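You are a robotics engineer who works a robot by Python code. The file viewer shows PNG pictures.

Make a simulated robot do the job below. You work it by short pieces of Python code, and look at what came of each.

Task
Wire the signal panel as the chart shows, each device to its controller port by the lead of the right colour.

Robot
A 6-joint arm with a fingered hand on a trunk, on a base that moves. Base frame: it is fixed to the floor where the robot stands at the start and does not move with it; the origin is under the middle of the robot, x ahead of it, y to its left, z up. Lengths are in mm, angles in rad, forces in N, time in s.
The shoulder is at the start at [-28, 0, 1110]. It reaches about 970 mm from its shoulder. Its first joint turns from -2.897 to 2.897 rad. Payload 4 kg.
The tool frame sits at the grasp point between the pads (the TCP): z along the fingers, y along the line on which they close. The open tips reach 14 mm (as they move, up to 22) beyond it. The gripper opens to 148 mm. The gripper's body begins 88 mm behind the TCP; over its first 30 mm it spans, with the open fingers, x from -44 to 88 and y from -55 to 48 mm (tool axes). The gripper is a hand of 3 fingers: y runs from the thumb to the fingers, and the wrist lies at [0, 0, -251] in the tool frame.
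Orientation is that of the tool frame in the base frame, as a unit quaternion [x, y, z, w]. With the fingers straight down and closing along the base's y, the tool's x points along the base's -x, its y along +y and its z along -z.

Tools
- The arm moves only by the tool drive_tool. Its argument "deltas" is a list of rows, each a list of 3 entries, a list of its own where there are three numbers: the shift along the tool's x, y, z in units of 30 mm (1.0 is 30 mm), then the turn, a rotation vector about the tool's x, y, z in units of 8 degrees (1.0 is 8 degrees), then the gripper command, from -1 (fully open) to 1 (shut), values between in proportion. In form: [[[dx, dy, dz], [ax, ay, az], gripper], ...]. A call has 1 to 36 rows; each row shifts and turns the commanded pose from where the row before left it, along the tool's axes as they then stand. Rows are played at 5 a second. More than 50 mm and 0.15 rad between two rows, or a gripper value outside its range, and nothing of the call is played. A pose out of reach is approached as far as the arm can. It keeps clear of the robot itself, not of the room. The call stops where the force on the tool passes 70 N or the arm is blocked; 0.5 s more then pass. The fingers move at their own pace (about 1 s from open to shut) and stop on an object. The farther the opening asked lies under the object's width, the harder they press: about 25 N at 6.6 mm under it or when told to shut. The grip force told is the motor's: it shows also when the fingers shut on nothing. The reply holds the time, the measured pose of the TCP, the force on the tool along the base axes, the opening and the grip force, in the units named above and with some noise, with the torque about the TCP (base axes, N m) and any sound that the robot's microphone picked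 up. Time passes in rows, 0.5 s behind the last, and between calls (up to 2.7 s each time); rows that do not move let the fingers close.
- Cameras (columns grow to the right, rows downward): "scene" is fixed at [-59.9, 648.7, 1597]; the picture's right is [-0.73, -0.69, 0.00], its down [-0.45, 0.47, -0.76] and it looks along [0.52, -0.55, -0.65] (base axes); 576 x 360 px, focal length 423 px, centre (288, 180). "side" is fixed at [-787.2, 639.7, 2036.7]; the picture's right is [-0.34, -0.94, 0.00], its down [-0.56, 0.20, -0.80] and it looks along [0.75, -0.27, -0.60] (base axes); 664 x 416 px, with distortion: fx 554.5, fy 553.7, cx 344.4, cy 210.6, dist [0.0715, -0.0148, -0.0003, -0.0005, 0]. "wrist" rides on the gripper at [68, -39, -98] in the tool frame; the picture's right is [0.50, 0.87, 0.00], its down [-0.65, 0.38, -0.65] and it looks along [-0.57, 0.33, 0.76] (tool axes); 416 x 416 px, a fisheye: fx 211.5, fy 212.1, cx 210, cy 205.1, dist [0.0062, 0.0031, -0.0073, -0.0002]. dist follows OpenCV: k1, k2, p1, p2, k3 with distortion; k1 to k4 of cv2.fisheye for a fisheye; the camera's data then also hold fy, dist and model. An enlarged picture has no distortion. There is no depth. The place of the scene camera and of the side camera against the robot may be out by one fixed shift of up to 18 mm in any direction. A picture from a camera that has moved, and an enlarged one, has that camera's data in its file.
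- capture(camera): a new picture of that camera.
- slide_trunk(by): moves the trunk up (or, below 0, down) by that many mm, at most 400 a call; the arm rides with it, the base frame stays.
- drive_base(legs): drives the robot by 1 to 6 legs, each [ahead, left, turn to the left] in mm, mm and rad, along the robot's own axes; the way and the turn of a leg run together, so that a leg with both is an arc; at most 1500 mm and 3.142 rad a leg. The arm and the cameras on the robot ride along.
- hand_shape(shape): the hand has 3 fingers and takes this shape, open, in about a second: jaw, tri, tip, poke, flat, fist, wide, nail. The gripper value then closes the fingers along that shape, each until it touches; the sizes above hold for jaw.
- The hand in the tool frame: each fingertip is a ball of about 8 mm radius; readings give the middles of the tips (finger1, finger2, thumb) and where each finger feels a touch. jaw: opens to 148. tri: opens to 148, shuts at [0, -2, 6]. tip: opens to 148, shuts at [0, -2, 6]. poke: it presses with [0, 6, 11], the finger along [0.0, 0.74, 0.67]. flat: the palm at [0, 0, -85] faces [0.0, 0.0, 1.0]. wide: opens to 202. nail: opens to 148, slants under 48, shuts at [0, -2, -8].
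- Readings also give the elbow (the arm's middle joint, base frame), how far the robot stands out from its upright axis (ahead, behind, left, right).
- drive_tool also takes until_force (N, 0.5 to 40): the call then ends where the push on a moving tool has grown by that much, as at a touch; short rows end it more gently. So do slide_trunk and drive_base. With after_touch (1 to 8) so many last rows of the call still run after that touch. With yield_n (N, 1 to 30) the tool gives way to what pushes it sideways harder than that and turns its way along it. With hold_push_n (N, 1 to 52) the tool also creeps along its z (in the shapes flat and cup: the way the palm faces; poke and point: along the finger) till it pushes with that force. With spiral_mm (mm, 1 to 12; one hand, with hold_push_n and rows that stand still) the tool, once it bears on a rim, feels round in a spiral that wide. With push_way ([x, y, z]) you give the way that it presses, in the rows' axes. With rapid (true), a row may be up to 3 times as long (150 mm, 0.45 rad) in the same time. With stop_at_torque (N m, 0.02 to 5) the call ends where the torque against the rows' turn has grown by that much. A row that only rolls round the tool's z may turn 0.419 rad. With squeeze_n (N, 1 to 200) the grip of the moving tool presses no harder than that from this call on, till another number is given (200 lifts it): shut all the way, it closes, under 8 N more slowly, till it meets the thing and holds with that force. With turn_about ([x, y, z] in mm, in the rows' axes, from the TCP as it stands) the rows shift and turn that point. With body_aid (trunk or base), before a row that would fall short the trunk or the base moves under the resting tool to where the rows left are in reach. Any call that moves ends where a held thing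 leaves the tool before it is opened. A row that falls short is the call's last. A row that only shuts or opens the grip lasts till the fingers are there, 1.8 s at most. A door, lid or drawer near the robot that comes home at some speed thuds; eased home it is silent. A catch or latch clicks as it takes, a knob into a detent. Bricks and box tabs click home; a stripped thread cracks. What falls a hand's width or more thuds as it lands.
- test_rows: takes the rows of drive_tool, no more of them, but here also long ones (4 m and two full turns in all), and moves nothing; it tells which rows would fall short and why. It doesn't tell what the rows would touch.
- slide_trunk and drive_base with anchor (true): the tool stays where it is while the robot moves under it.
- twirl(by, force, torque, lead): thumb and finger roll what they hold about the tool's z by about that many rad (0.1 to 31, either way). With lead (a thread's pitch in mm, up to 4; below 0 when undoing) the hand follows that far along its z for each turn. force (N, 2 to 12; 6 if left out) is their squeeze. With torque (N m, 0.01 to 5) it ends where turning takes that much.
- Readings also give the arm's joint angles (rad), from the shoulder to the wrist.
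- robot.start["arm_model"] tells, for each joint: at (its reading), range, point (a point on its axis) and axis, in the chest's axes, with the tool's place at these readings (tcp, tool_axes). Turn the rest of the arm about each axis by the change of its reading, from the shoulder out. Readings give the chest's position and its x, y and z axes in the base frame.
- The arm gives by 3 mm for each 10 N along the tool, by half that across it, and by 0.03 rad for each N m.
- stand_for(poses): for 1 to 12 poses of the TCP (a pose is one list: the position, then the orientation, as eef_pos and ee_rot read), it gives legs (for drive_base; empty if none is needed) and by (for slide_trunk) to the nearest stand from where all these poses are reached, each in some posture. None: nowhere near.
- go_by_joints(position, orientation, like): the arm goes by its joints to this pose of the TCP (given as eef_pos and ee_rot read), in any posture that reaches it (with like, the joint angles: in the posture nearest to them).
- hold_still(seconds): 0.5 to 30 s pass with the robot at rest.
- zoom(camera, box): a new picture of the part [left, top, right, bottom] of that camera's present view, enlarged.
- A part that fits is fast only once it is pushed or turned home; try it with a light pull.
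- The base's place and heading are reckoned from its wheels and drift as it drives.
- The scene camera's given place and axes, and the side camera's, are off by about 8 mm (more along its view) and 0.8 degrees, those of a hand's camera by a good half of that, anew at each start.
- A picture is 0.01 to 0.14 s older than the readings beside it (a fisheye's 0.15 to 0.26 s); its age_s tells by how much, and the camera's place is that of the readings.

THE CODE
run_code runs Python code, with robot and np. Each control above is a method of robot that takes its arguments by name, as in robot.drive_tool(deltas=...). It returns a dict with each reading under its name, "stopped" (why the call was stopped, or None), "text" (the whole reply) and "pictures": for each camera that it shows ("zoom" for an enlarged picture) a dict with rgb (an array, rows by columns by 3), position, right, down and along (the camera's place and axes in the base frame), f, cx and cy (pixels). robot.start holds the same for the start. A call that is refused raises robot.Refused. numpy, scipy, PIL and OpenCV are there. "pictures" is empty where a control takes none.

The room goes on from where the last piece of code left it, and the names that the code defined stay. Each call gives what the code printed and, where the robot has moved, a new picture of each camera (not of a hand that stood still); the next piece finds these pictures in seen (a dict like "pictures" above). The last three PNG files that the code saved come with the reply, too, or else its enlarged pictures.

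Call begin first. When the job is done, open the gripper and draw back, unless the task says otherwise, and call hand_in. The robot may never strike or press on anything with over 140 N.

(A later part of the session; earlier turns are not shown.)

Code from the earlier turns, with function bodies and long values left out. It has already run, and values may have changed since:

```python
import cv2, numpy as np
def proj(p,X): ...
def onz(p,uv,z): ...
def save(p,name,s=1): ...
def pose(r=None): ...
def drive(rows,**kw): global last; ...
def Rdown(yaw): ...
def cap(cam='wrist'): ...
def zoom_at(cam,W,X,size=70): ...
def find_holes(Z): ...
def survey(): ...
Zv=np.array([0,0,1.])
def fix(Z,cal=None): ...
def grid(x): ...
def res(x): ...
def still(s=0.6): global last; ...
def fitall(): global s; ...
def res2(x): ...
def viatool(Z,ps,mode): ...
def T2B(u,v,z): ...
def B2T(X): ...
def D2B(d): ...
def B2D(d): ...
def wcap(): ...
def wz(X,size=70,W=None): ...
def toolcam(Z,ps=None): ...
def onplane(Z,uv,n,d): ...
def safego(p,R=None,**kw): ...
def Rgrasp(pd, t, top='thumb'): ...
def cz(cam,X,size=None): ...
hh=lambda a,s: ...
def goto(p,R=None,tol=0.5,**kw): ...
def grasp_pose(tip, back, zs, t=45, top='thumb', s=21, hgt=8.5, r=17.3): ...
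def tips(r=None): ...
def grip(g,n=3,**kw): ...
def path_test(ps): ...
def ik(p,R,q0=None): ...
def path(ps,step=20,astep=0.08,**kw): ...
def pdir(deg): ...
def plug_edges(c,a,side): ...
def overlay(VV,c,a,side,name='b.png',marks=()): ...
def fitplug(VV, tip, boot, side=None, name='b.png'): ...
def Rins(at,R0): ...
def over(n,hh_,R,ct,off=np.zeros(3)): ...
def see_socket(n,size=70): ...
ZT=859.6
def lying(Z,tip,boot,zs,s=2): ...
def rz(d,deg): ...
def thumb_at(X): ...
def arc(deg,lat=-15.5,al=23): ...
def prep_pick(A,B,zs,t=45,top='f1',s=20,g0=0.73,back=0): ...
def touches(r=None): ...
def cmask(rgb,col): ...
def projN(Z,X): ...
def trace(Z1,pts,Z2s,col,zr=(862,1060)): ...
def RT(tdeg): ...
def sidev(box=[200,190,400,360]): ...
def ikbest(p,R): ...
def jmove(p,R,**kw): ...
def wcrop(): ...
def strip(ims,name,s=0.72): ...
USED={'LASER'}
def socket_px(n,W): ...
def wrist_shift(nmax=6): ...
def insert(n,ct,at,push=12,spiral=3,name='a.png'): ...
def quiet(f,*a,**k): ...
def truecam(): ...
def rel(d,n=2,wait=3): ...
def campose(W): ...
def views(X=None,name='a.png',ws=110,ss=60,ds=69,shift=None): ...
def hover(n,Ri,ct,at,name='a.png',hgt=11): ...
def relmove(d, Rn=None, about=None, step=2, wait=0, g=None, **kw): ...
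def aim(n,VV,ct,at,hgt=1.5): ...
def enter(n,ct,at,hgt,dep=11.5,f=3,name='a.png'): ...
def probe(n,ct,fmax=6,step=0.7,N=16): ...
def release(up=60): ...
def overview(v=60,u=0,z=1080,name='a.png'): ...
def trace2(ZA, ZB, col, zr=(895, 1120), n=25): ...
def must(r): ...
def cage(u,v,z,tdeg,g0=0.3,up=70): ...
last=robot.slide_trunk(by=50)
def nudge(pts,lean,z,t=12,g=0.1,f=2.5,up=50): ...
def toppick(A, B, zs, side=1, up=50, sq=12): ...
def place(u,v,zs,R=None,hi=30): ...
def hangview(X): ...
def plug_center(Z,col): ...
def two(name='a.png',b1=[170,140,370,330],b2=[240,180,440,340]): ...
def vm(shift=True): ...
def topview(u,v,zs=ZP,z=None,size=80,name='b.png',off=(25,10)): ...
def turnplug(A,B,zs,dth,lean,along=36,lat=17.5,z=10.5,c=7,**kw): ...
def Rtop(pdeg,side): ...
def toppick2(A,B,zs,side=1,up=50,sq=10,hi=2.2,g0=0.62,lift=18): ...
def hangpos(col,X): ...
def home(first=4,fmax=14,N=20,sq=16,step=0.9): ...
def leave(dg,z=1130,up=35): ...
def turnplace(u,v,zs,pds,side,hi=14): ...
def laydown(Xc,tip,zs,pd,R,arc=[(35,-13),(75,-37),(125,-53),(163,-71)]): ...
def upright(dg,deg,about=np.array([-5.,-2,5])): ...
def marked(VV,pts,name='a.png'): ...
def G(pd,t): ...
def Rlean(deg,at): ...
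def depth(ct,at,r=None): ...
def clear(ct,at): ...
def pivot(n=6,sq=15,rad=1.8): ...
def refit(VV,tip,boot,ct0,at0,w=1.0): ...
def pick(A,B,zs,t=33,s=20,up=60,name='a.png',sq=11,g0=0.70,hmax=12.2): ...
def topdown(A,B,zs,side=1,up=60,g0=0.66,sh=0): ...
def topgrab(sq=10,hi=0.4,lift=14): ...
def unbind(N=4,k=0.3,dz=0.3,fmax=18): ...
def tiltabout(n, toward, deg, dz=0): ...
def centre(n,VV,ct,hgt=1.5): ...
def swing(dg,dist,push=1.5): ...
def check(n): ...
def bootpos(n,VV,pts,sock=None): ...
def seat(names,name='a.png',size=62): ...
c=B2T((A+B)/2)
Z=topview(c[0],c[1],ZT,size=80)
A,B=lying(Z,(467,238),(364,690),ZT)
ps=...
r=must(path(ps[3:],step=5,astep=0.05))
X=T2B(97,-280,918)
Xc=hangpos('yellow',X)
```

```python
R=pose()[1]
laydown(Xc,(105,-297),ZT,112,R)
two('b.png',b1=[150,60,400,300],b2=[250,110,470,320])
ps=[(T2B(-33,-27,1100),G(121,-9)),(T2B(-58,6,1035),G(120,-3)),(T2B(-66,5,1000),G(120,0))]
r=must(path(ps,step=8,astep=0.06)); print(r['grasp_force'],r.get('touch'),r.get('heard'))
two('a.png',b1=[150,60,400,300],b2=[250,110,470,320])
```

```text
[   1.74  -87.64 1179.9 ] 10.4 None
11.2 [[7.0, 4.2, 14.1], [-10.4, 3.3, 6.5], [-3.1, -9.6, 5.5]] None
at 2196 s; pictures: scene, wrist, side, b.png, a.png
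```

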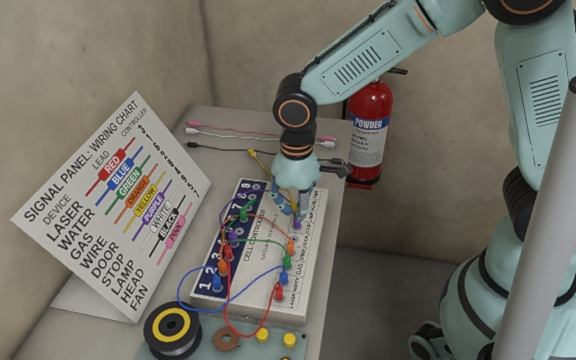

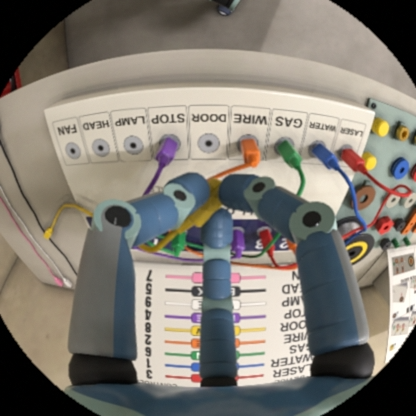

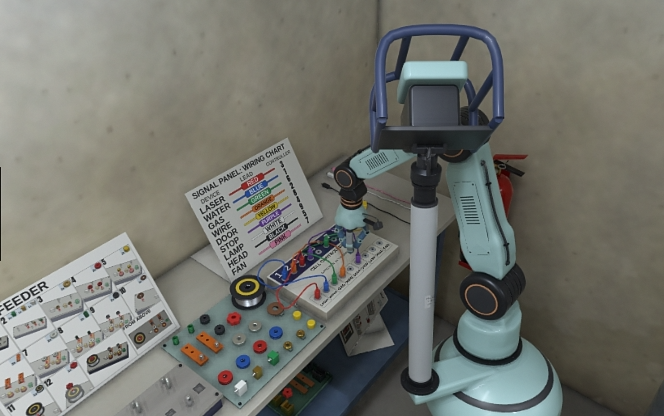

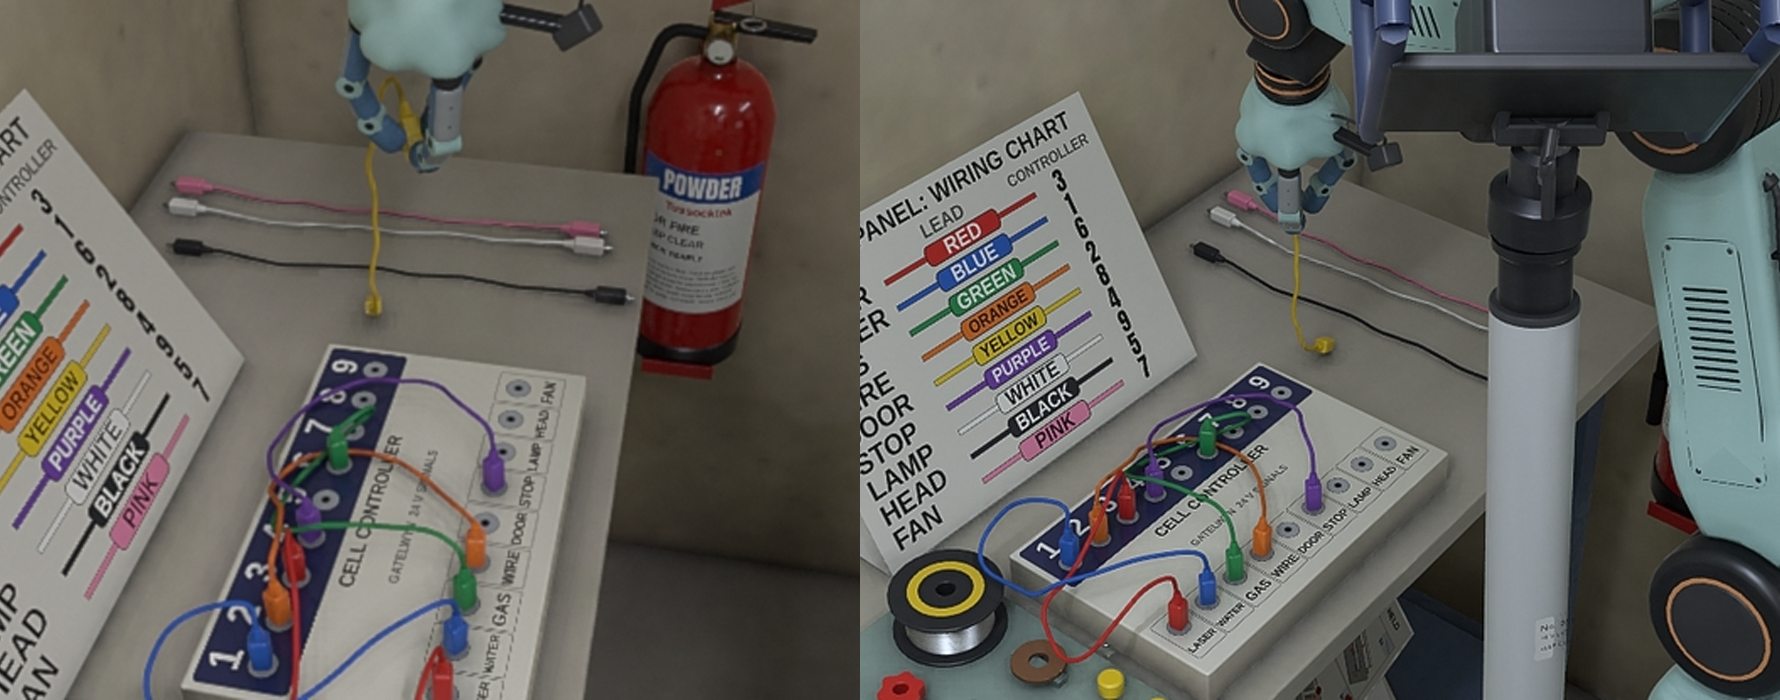

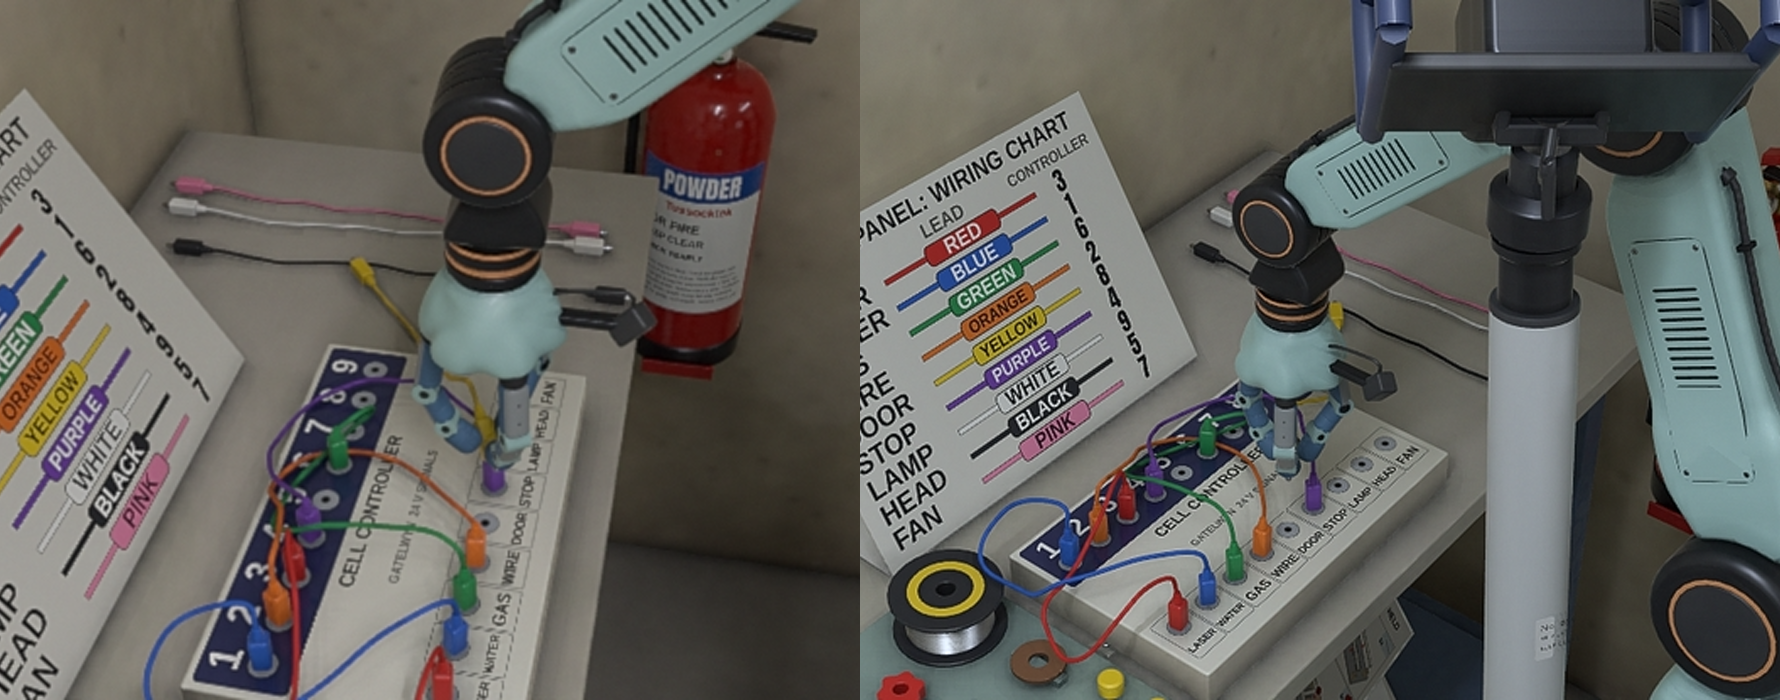

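```python
pivot(7,14,rad=2.6)
VV=vm()
```

```text
1.0 w 10.7 F 12.7 tips [[9.4, 5.0, 4.7], [-13.1, 8.4, 6.1], [-0.1, -13.9, 5.8]] touch [[6.5, 5.7, 13.3], [-9.6, 3.9, 5.8], [-3.3, -9.4, 6.0]] wf [0.04, -0.14, -0.22]
1.0 w 10.8 F 10.4 tips [[9.4, 5.0, 4.7], [-11.5, 8.5, 6.3], [0.2, -14.6, 6.1]] touch [[6.2, 5.7, 13.8], [-10.0, 3.4, 5.4], [-3.3, -9.0, 7.4]] wf [-0.11, 0.19, -0.5]
1.0 w 10.1 F 10.0 tips [[2.9, 2.1, 1.9], [-12.2, 7.5, 6.5], [0.1, -13.4, 6.1]] touch [[0.2, 1.9, 10.9], [-9.4, 3.3, 6.2], [-3.9, -9.2, 6.2]] wf [-0.06, 0.18, -0.06]
1.0 w 9.9 F 9.9 tips [[1.9, 2.4, 1.1], [-12.3, 8.0, 6.0], [0.2, -13.0, 6.4]] touch [[0.1, 1.1, 9.7], [-8.5, 3.6, 6.6], [-3.6, -9.2, 5.5]] wf [0.0, 0.0, -0.13]
1.0 w 9.7 F 10.0 tips [[3.1, 0.9, 2.3], [-10.0, 8.7, 6.1], [0.1, -12.2, 5.7]] touch [[-1.2, 2.4, 10.2], [-9.2, 3.8, 6.2], [-1.8, -8.6, 6.8]] wf [-0.03, -0.12, -0.19]
1.0 w 9.7 F 9.7 tips [[2.0, 3.1, 2.1], [-10.4, 8.2, 6.9], [0.0, -13.2, 6.7]] touch [[-0.4, 1.0, 10.2], [-9.0, 3.7, 6.2], [-1.7, -8.4, 5.6]] wf [0.01, -0.1, -0.12]
1.0 w 9.6 F 9.9 tips [[1.8, 0.5, 0.0], [-11.6, 8.5, 6.5], [0.0, -13.0, 6.0]] touch [[-2.6, 1.5, 10.5], [-9.1, 4.4, 6.1], [-1.6, -8.2, 5.8]] wf [0.2, -0.14, -0.15]
wrist shift [-0.14  0.04 -0.35] ['DOOR', 'LAMP', 'HEAD', 'FAN'] res 0.07
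marks [[[224, 169], [465, 465]], [[963, 366], [798, 301]], [[1561, 374], [1393, 260]]]
at 2213 s; pictures: scene, wrist, side, b.png, a.png
```

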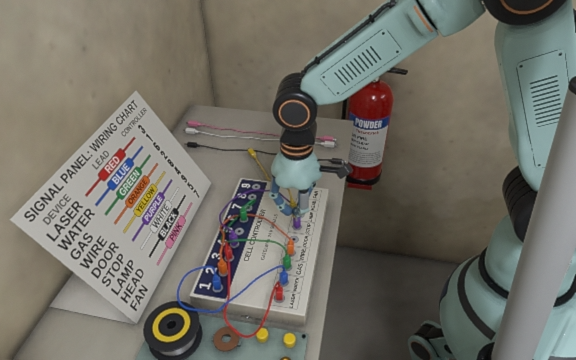

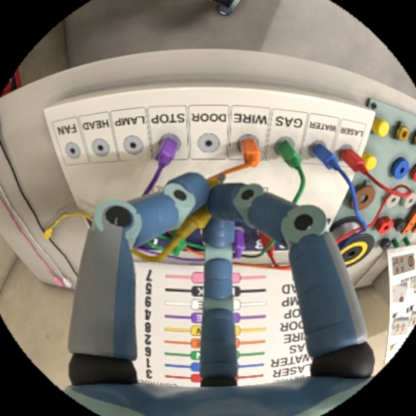

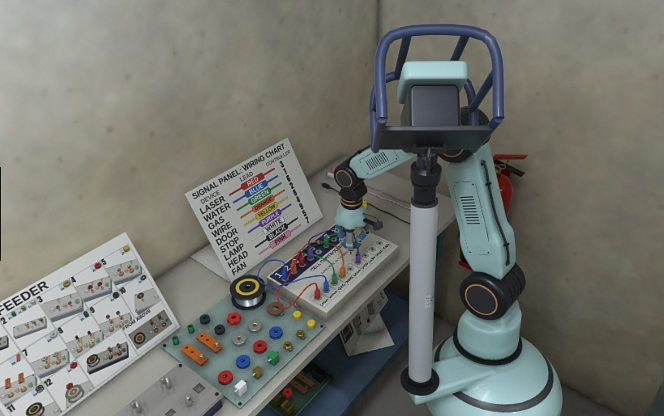

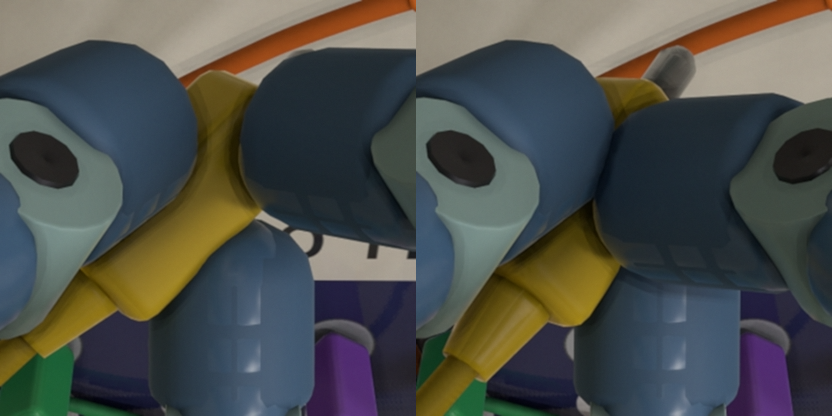

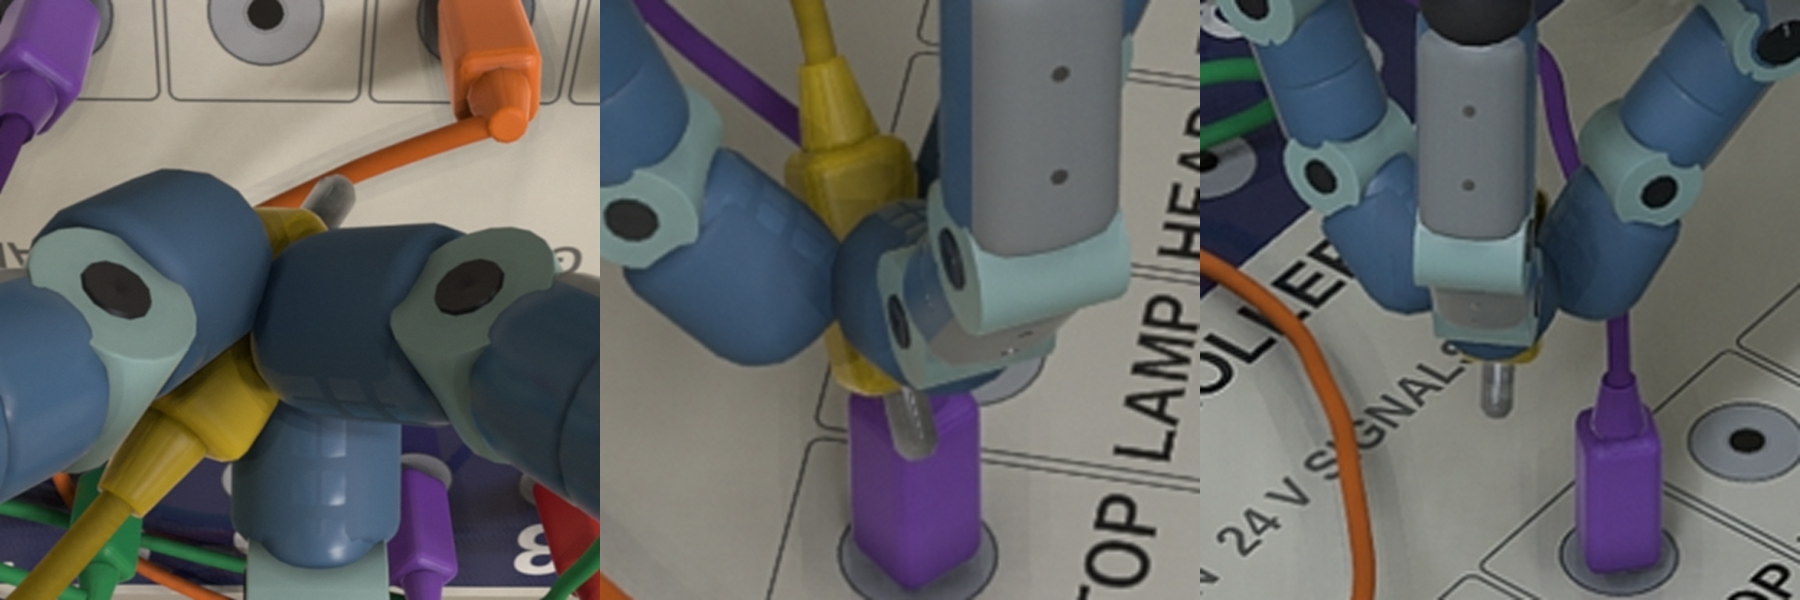

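```python
ct,at=fitplug(VV,[(338,191),(917,439),(1497,403)],[(119,498),(820,66)],name=None); clear(ct,at)
n='DOOR'; dg=134; Ri=G(dg,-25); print(B2D(Ri@at))
r=must(path([(over(n,48,Ri,ct),Ri)],step=6,astep=0.06,until_force=3))
r=must(path([(over(n,20,Ri,ct),Ri)],step=4,until_force=3))
VV=hover(n,Ri,ct,at,hgt=9)
```

```text
tip(tool) [ 5.3   2.92 28.32] axis(tool) [0.57 0.29 0.77] alpha 39.8 | tip(table) [-71.29   9.55 971.29] axis [-0.36  0.53 -0.77] res 0.95
top ball height 17.0 joint 7.4
[-0.2   0.16 -0.97]
wrist shift [ 0.62  0.71 -0.06] ['DOOR', 'LAMP', 'HEAD', 'FAN', '9'] res 0.28
grip 10.0 [[-1.1, 0.3, 8.2], [-9.3, 4.6, 6.2], [-2.1, -9.2, 5.7]] tip-socket [-2.08  0.09 11.  ] axis [-0.2   0.16 -0.97]
marks [[[334, 203], [135, 482]], [[892, 392], [828, 88]], [[1500, 375], [1486, 130]]]
at 2219 s; pictures: scene, wrist, side, a.png
```

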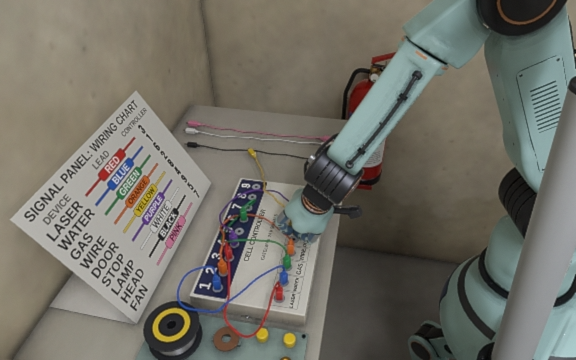

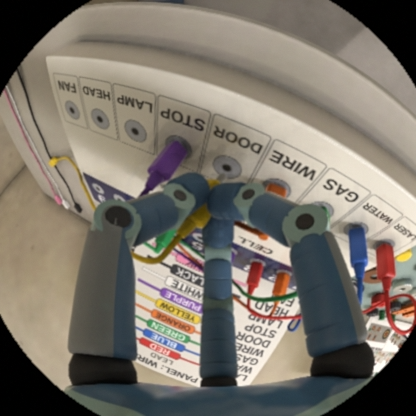

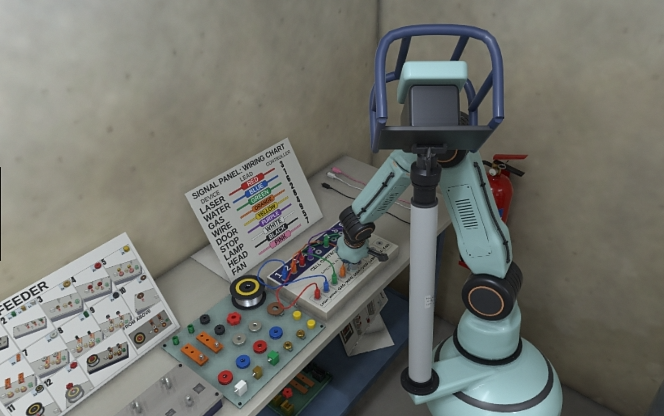

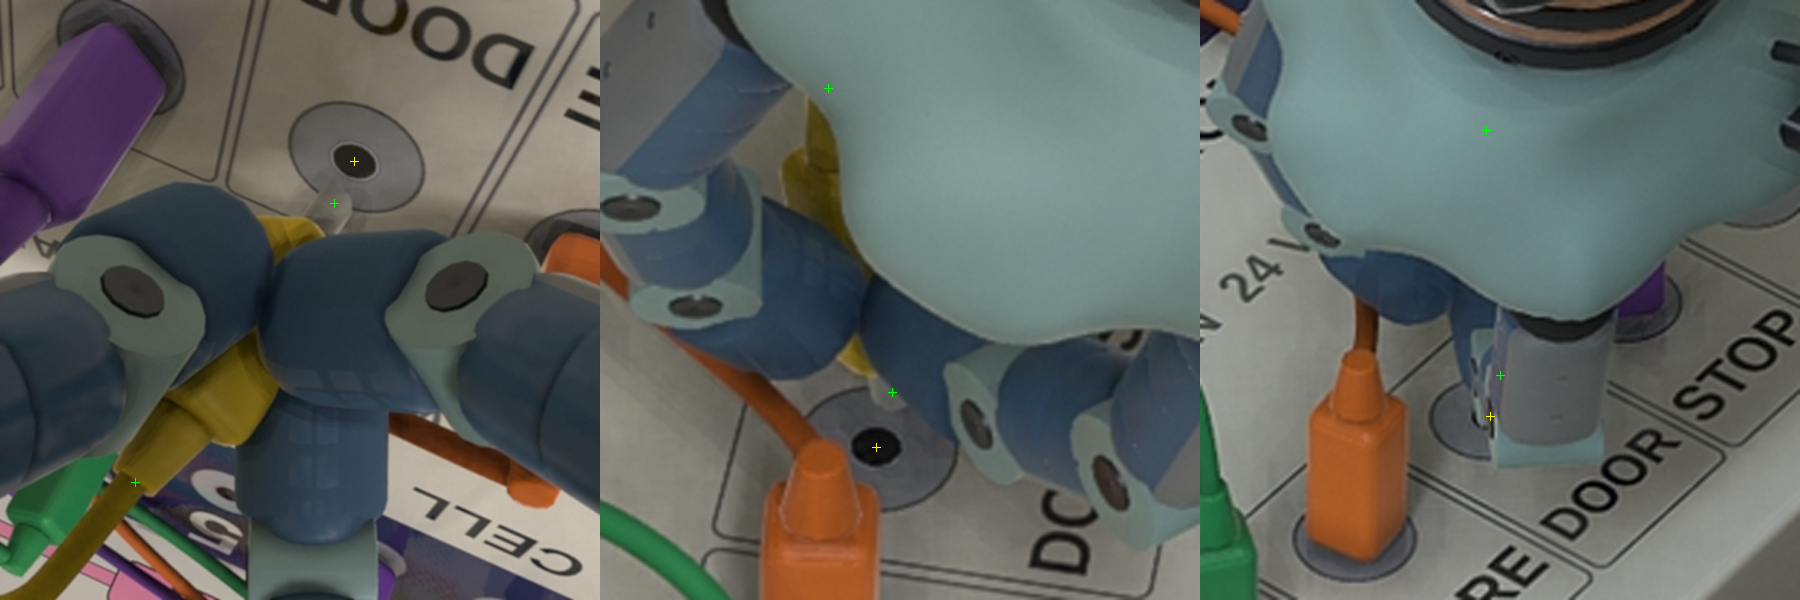

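```python
hg=centre(n,VV,ct)
VV=enter(n,ct,at,hg,dep=6,f=2.5,name='b.png')
swing(141,7.5)
VV=check(n)
```

```text
wrist shift [ 0.26  1.4  -0.17] ['DOOR', 'LAMP', 'HEAD', 'FAN', '5', '9'] res 0.37
tip-socket [-0.27 -0.05  3.41]
STOPPED: stopped in row 7: the force on the tool changed by as much as was asked; the commanded pose now lies on the row's line, as far along as the tool got
wrist shift [-0.4   0.08  0.35] ['LAMP', 'HEAD', 'FAN', '5', '9'] res 0.34
tip-socket [-1.15  0.1   1.05] force [-0.61  1.47  0.6 ] None None 13.8 [[-3.4, 3.0, 8.9], [-8.3, 4.0, 6.1], [-1.9, -8.1, 6.1]]
push [-0.19  2.15  2.25]
0 [-0.4  0.6  0. ] [-0.19  1.52  2.86] None 14.0
1 [-1.3  0.2 -0.8] [0.31 0.51 2.33] None 14.0
2 [-3.5  2.   0.6] [ 1.3  -0.16  2.21] None 13.9
3 [-2.6  3.   0.4] [ 1.48 -0.17  2.39] None 14.2
4 [-4.2  2.7 -1. ] [ 2.34 -1.28  0.57] None 14.0
wrist shift [-0.34  0.51 -0.83] ['LAMP', 'HEAD', 'FAN', '5', '9'] res 0.46
at 2228 s; pictures: scene, wrist, side, b.png, a.png
```

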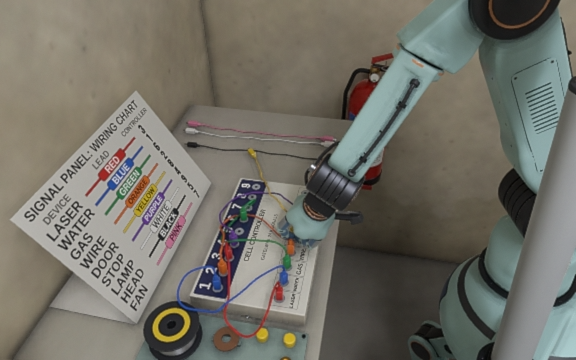

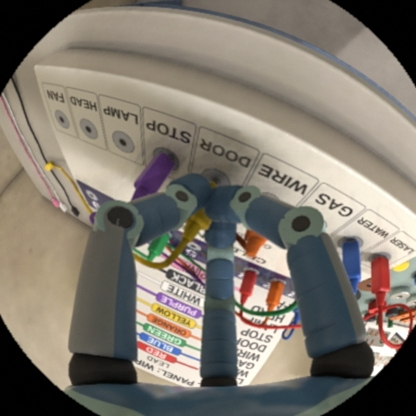

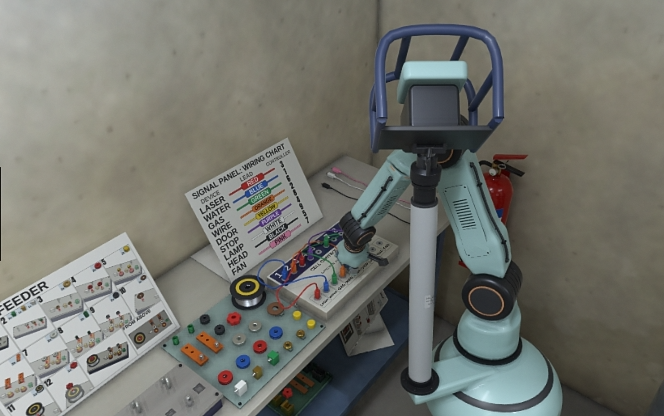

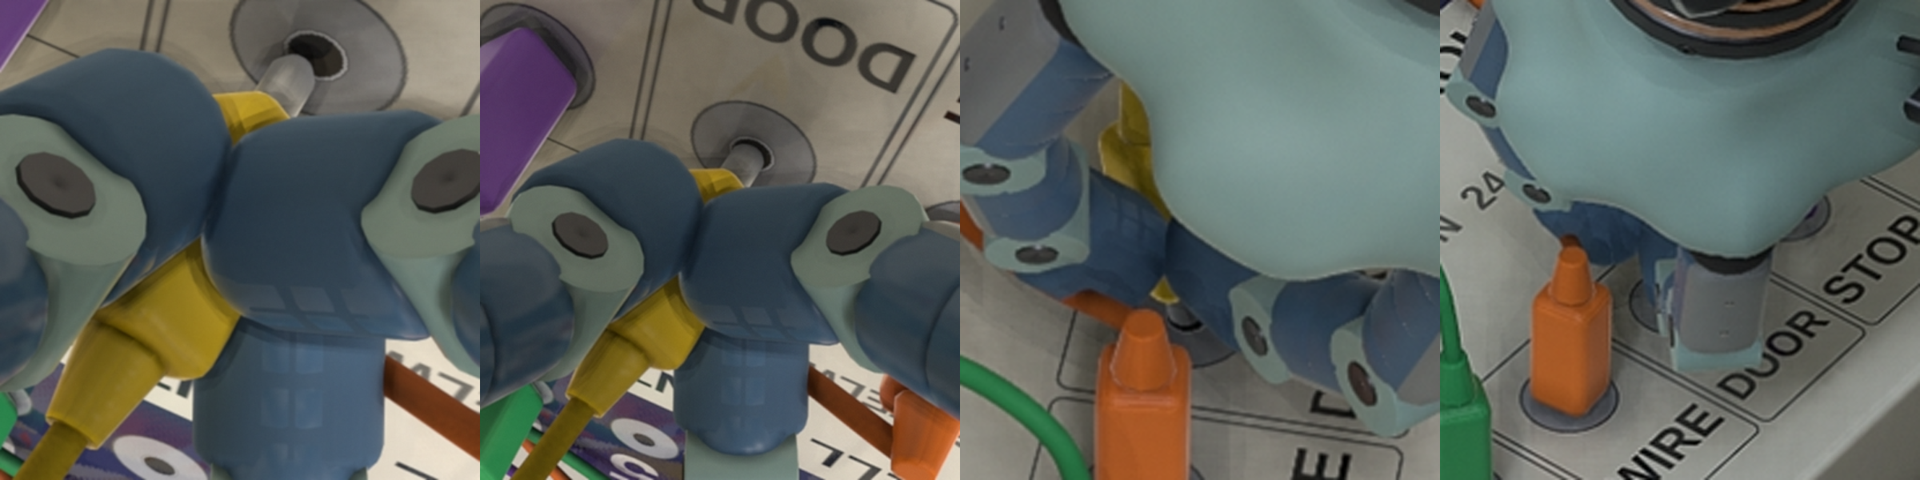

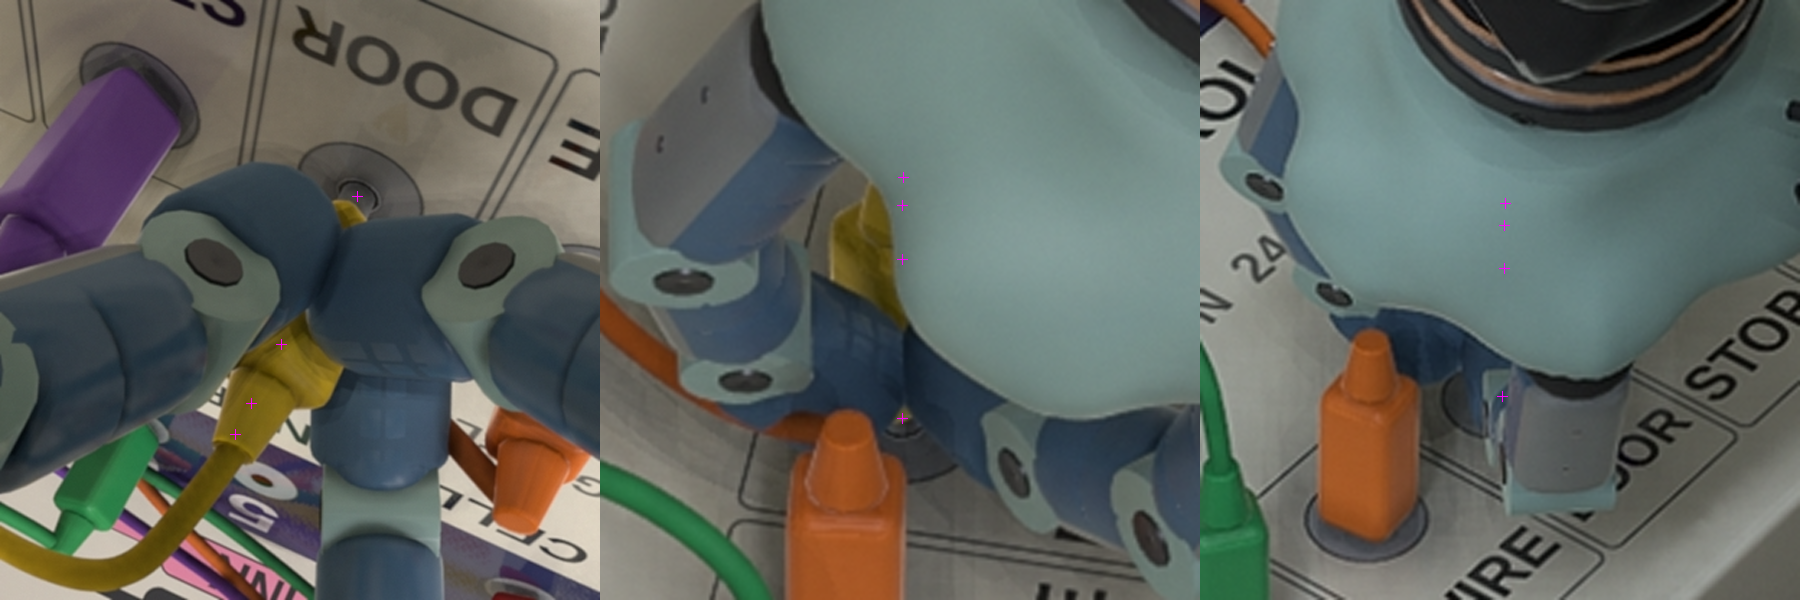

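```python
hd=home(first=4,sq=15,fmax=13)
VV=check(n)
```

```text
first -1.7 [ 1.41 -0.13  5.66] None 15.3 [[-4.4, 1.4, 7.2], [-8.2, 5.4, 6.2], [-1.7, -8.5, 6.0]]
0 -2.8 [ 1.11 -0.26  7.03] None 15.0 [[-5.4, -0.2, 6.5], [-7.9, 4.6, 5.5], [-2.1, -8.2, 6.4]]
1 -3.3 [0.53 0.4  7.81] None 14.5 [[-5.2, 0.1, 7.1], [-8.1, 4.7, 5.6], [-2.5, -7.6, 6.0]]
2 -3.4 [0.56 0.89 9.94] None 15.1 [[-4.4, 0.7, 6.7], [-8.0, 4.9, 5.6], [-1.4, -8.0, 5.8]]
3 -3.9 [-0.23  0.38 10.28] None 15.1 [[-4.8, 0.6, 7.2], [-7.9, 5.1, 6.5], [-1.8, -7.5, 5.9]]
4 -3.9 [-0.13  0.72 10.73] None 15.0 [[-5.1, 1.6, 8.1], [-8.0, 4.8, 6.2], [-2.8, -7.5, 5.9]]
5 -4.3 [-0.05  1.22 12.15] None 14.6 [[-4.7, 0.7, 7.1], [-8.3, 5.2, 6.3], [-2.1, -7.9, 5.7]]
6 -5.9 [0.74 0.76 9.41] None 15.0 [[-5.4, 0.4, 6.6], [-7.8, 4.5, 5.9], [-2.1, -8.0, 6.4]]
7 -7.5 [0.43 0.07 9.26] snap 14.8 [[-5.6, 0.3, 6.0], [-8.0, 5.6, 5.8], [-1.6, -7.2, 5.4]]
wrist shift [-0.65 -0.21 -1.25] ['LAMP', 'HEAD', 'FAN', '5'] res 0.39
at 2235 s; pictures: scene, wrist, side, a.png
```

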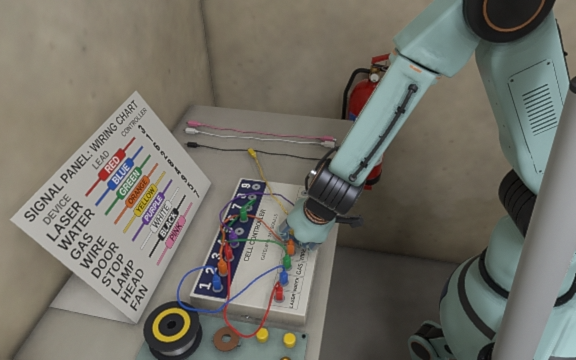

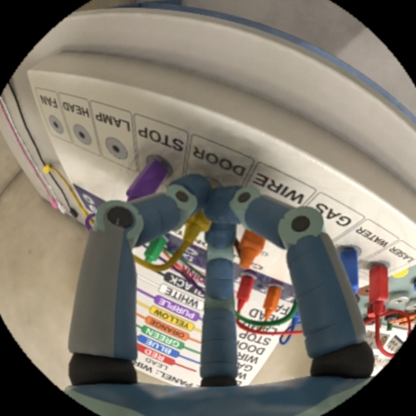

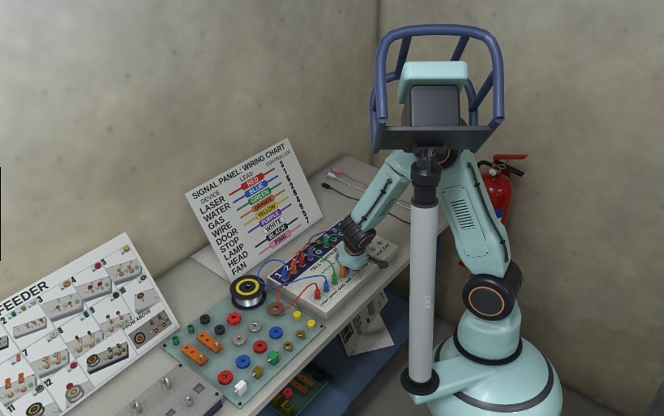

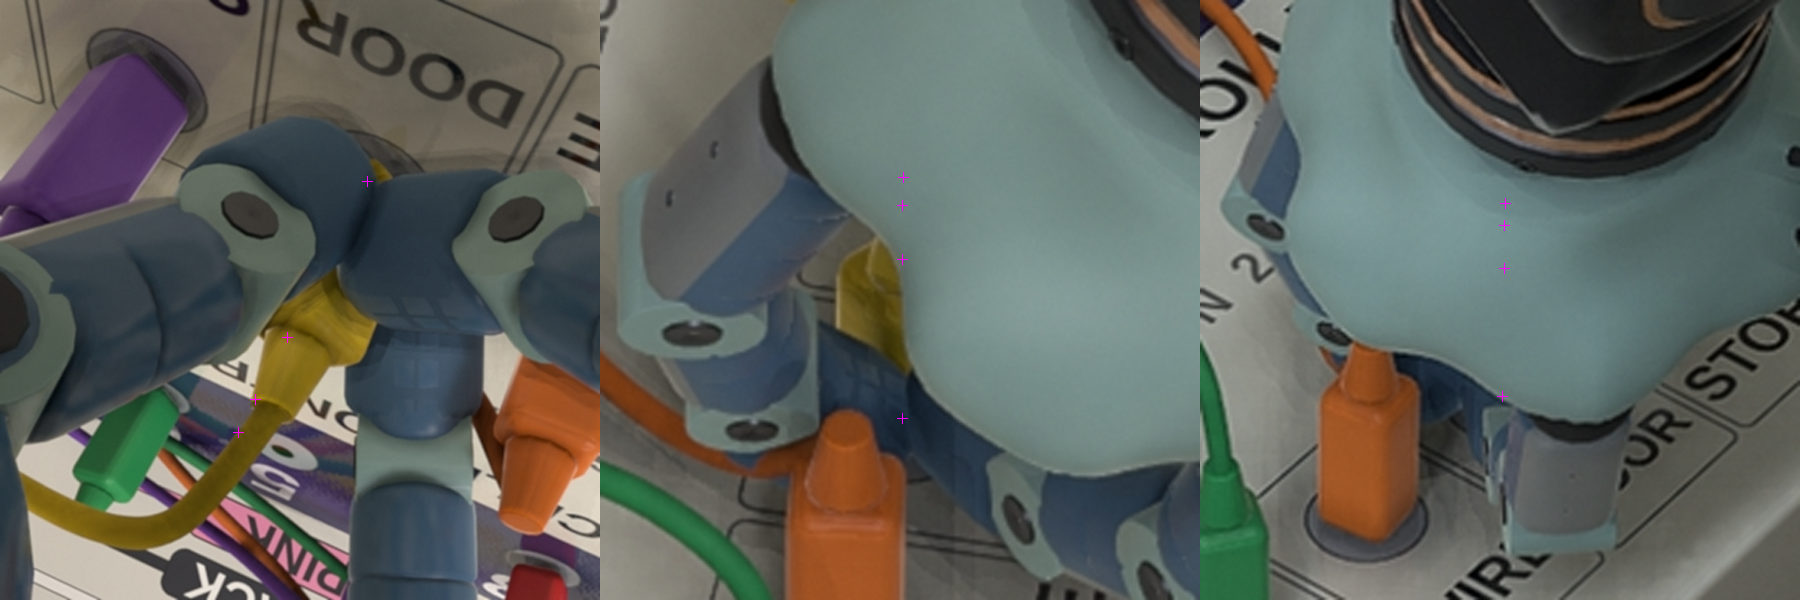

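```python
USED.add('DOOR'); r=leave(134)
Z=topview(125,-320,ZT,z=ZT+170,size=150,off=(10,10))
two('a.png',b1=[190,120,350,260],b2=[290,170,430,300])
```

```text
eased [0.76, 0.45, 3.44] None
0.1 [[16.5, 9.5, 6.4], [-17.9, 8.6, 5.4], [0.3, -19.1, 6.8]] [[17.8, 9.6, 13.2], None, None] [0.55, -0.07, 0.83] None
None None
None None
None None
Traceback (most recent call last):
  File "code252", line 2, in <module>
    Z=topview(125,-320,ZT,z=ZT+170,size=150,off=(10,10))
  File "code112", line 5, in topview
    must(jmove(T2B(u+off[0],v+off[1],z or zs+130),Rdown(92.5),astep=0.12)); drive([[[0,0,0],[0,0,0],-0.6]]*4)
         ~~~~~^^^^^^^^^^^^^^^^^^^^^^^^^^^^^^^^^^^^^^^^^^^^^^^^^^^^^^^^^^^
  File "code58", line 12, in jmove
    if e>2: raise Exception(f'ik {e} {q1}')
            ^^^^^^^^^^^^^^^^^^^^^^^^^^^^^^^
Exception: ik 7.0 [-0.08  1.07  0.    0.25 -0.01  1.65 -1.53]
at 2249 s; pictures: scene, wrist, side
```

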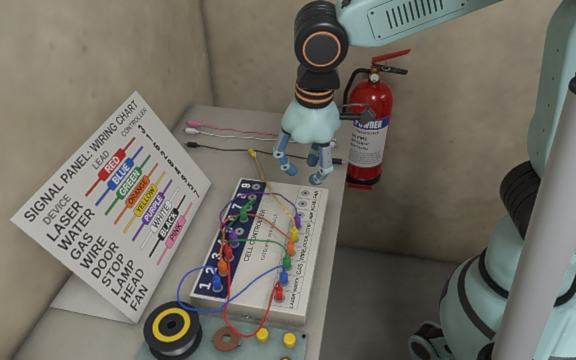

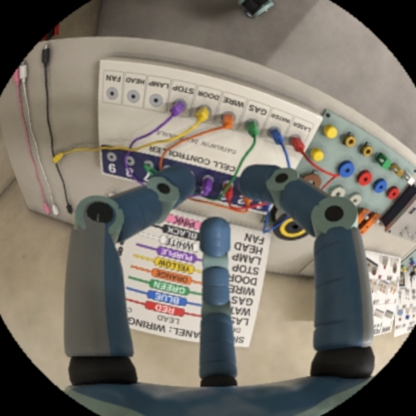

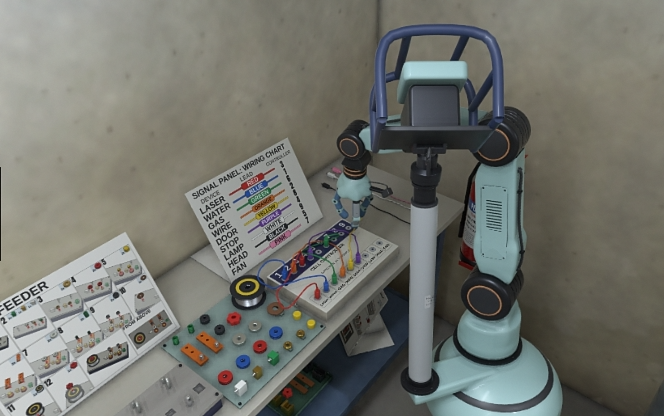

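```python
Z=topview(125,-320,ZT,z=ZT+170,size=130,off=(-35,25))
two('a.png',b1=[190,120,350,260],b2=[290,170,430,300])
```

```text
at 2256 s; pictures: scene, wrist, side, b.png, a.png
```

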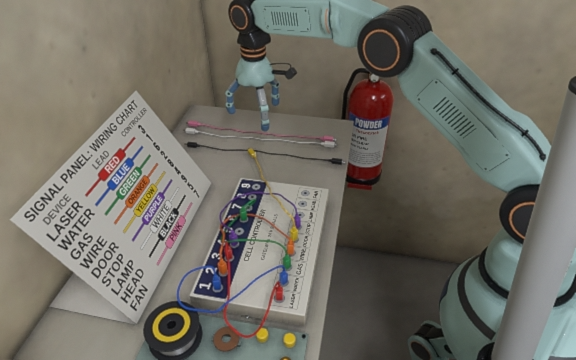

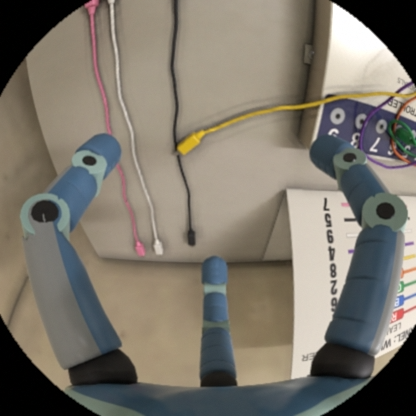

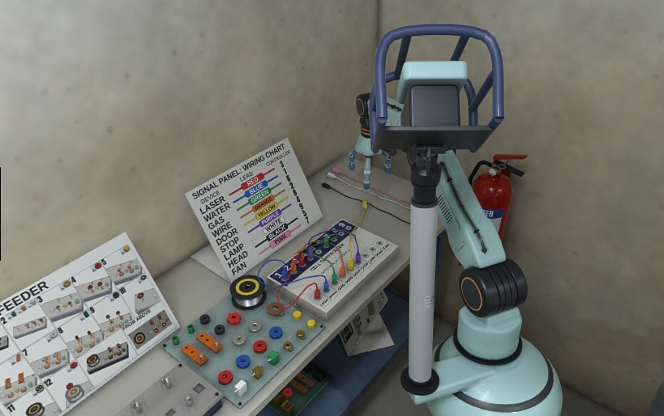

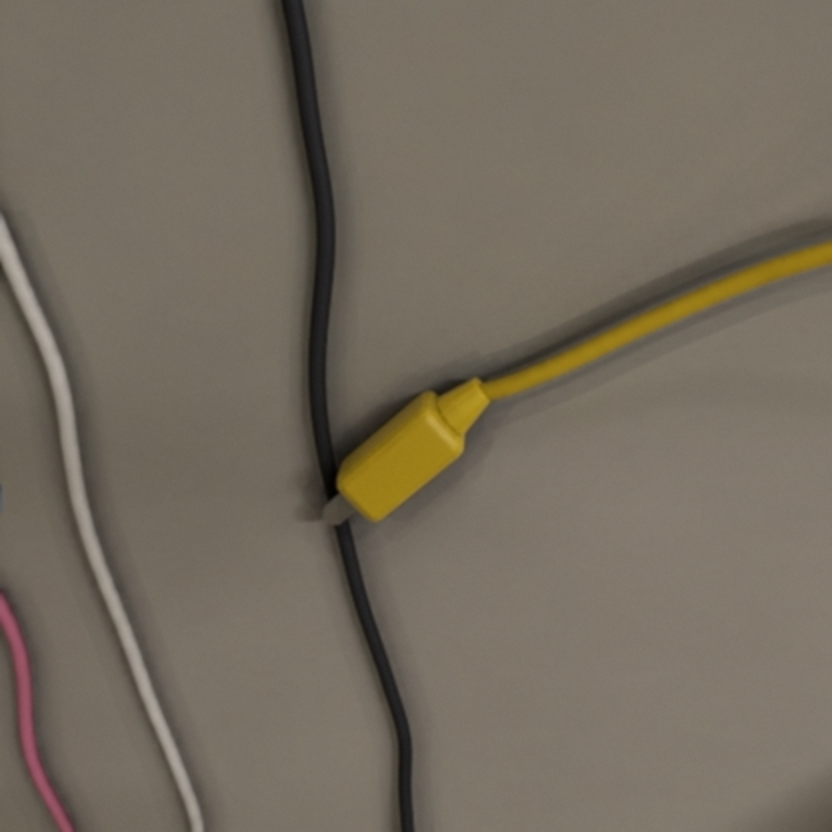

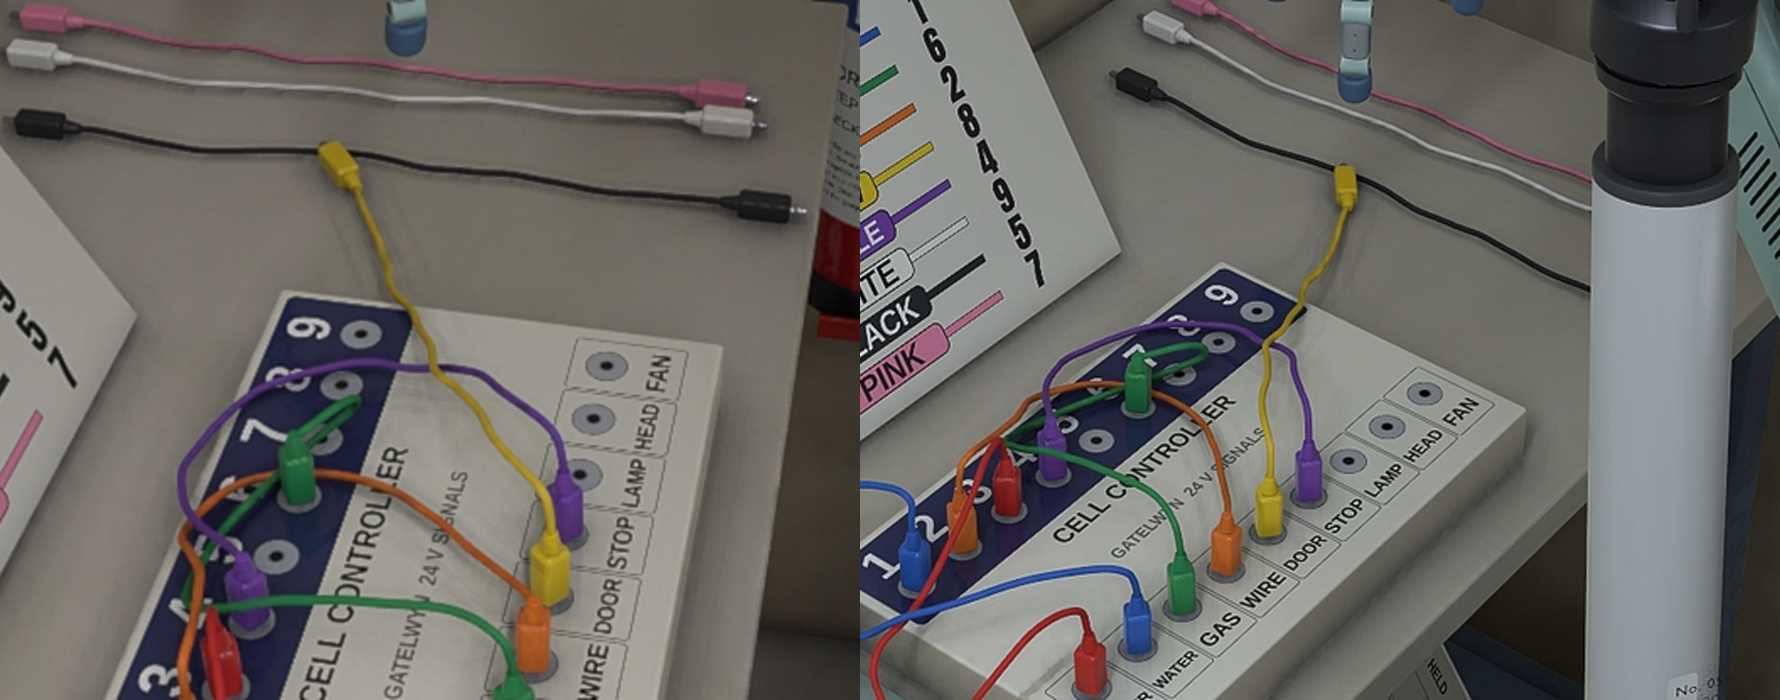

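```python
A,B=lying(Z,(327,519),(484,389),ZT)
TOP='thumb'
p,R=grasp_pose(A,B,ZT,t=33,top=TOP,s=20,hgt=9,r=18.5)
for dz in (0,20,70): print(ikbest(p+Zv*dz,R))
print(last['joint angles'])
for px in ((318,380),(335,490),(350,570),(380,660)): print('black',B2T(onz(Z,hh(px,2),ZT+2)))
```

```text
tip [ 136.83 -346.7   866.4 ] boot [ 105.14 -308.43  866.4 ] len 49.7 dir -50.4
(array([-0.13,  0.76,  0.  ,  1.47, -0.84,  0.34, -1.96]), np.float64(0.0))
(array([-0.13,  0.73,  0.  ,  1.47, -0.78,  0.36, -2.03]), np.float64(0.0))
(array([-0.14,  0.64,  0.  ,  1.46, -0.64,  0.43, -2.18]), np.float64(0.0))
[-0.072, 0.777, 0.0, 0.834, -0.014, 1.384, -1.541]
black [ 105.1  -346.04  861.6 ]
black [ 131.64 -344.85  861.6 ]
black [ 153.28 -343.21  861.6 ]
black [ 180.42 -337.63  861.6 ]
at 2256 s; pictures: none, as the robot has not moved
```

```python
def prepick(A,B,zs,up=55,size=90):
    p,R=grasp_pose(A,B,zs,t=33,top=TOP,s=20,hgt=9,r=18.5)
    must(jmove(p+Zv*up,R,astep=0.1)); drive([[[0,0,0],[0,0,0],-0.3]]*5)
    Z=wz((A+B)/2,size,wcap()); save(Z,'b.png',2); print('marks',[np.round(proj(Z,X)*2+.5) for X in (A,B)]); return Z
Z=prepick(A,B,ZT,up=60)
```

```text
marks [array([199., 285.]), array([570., 610.])]
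at 2261 s; pictures: scene, wrist, side, b.png
```

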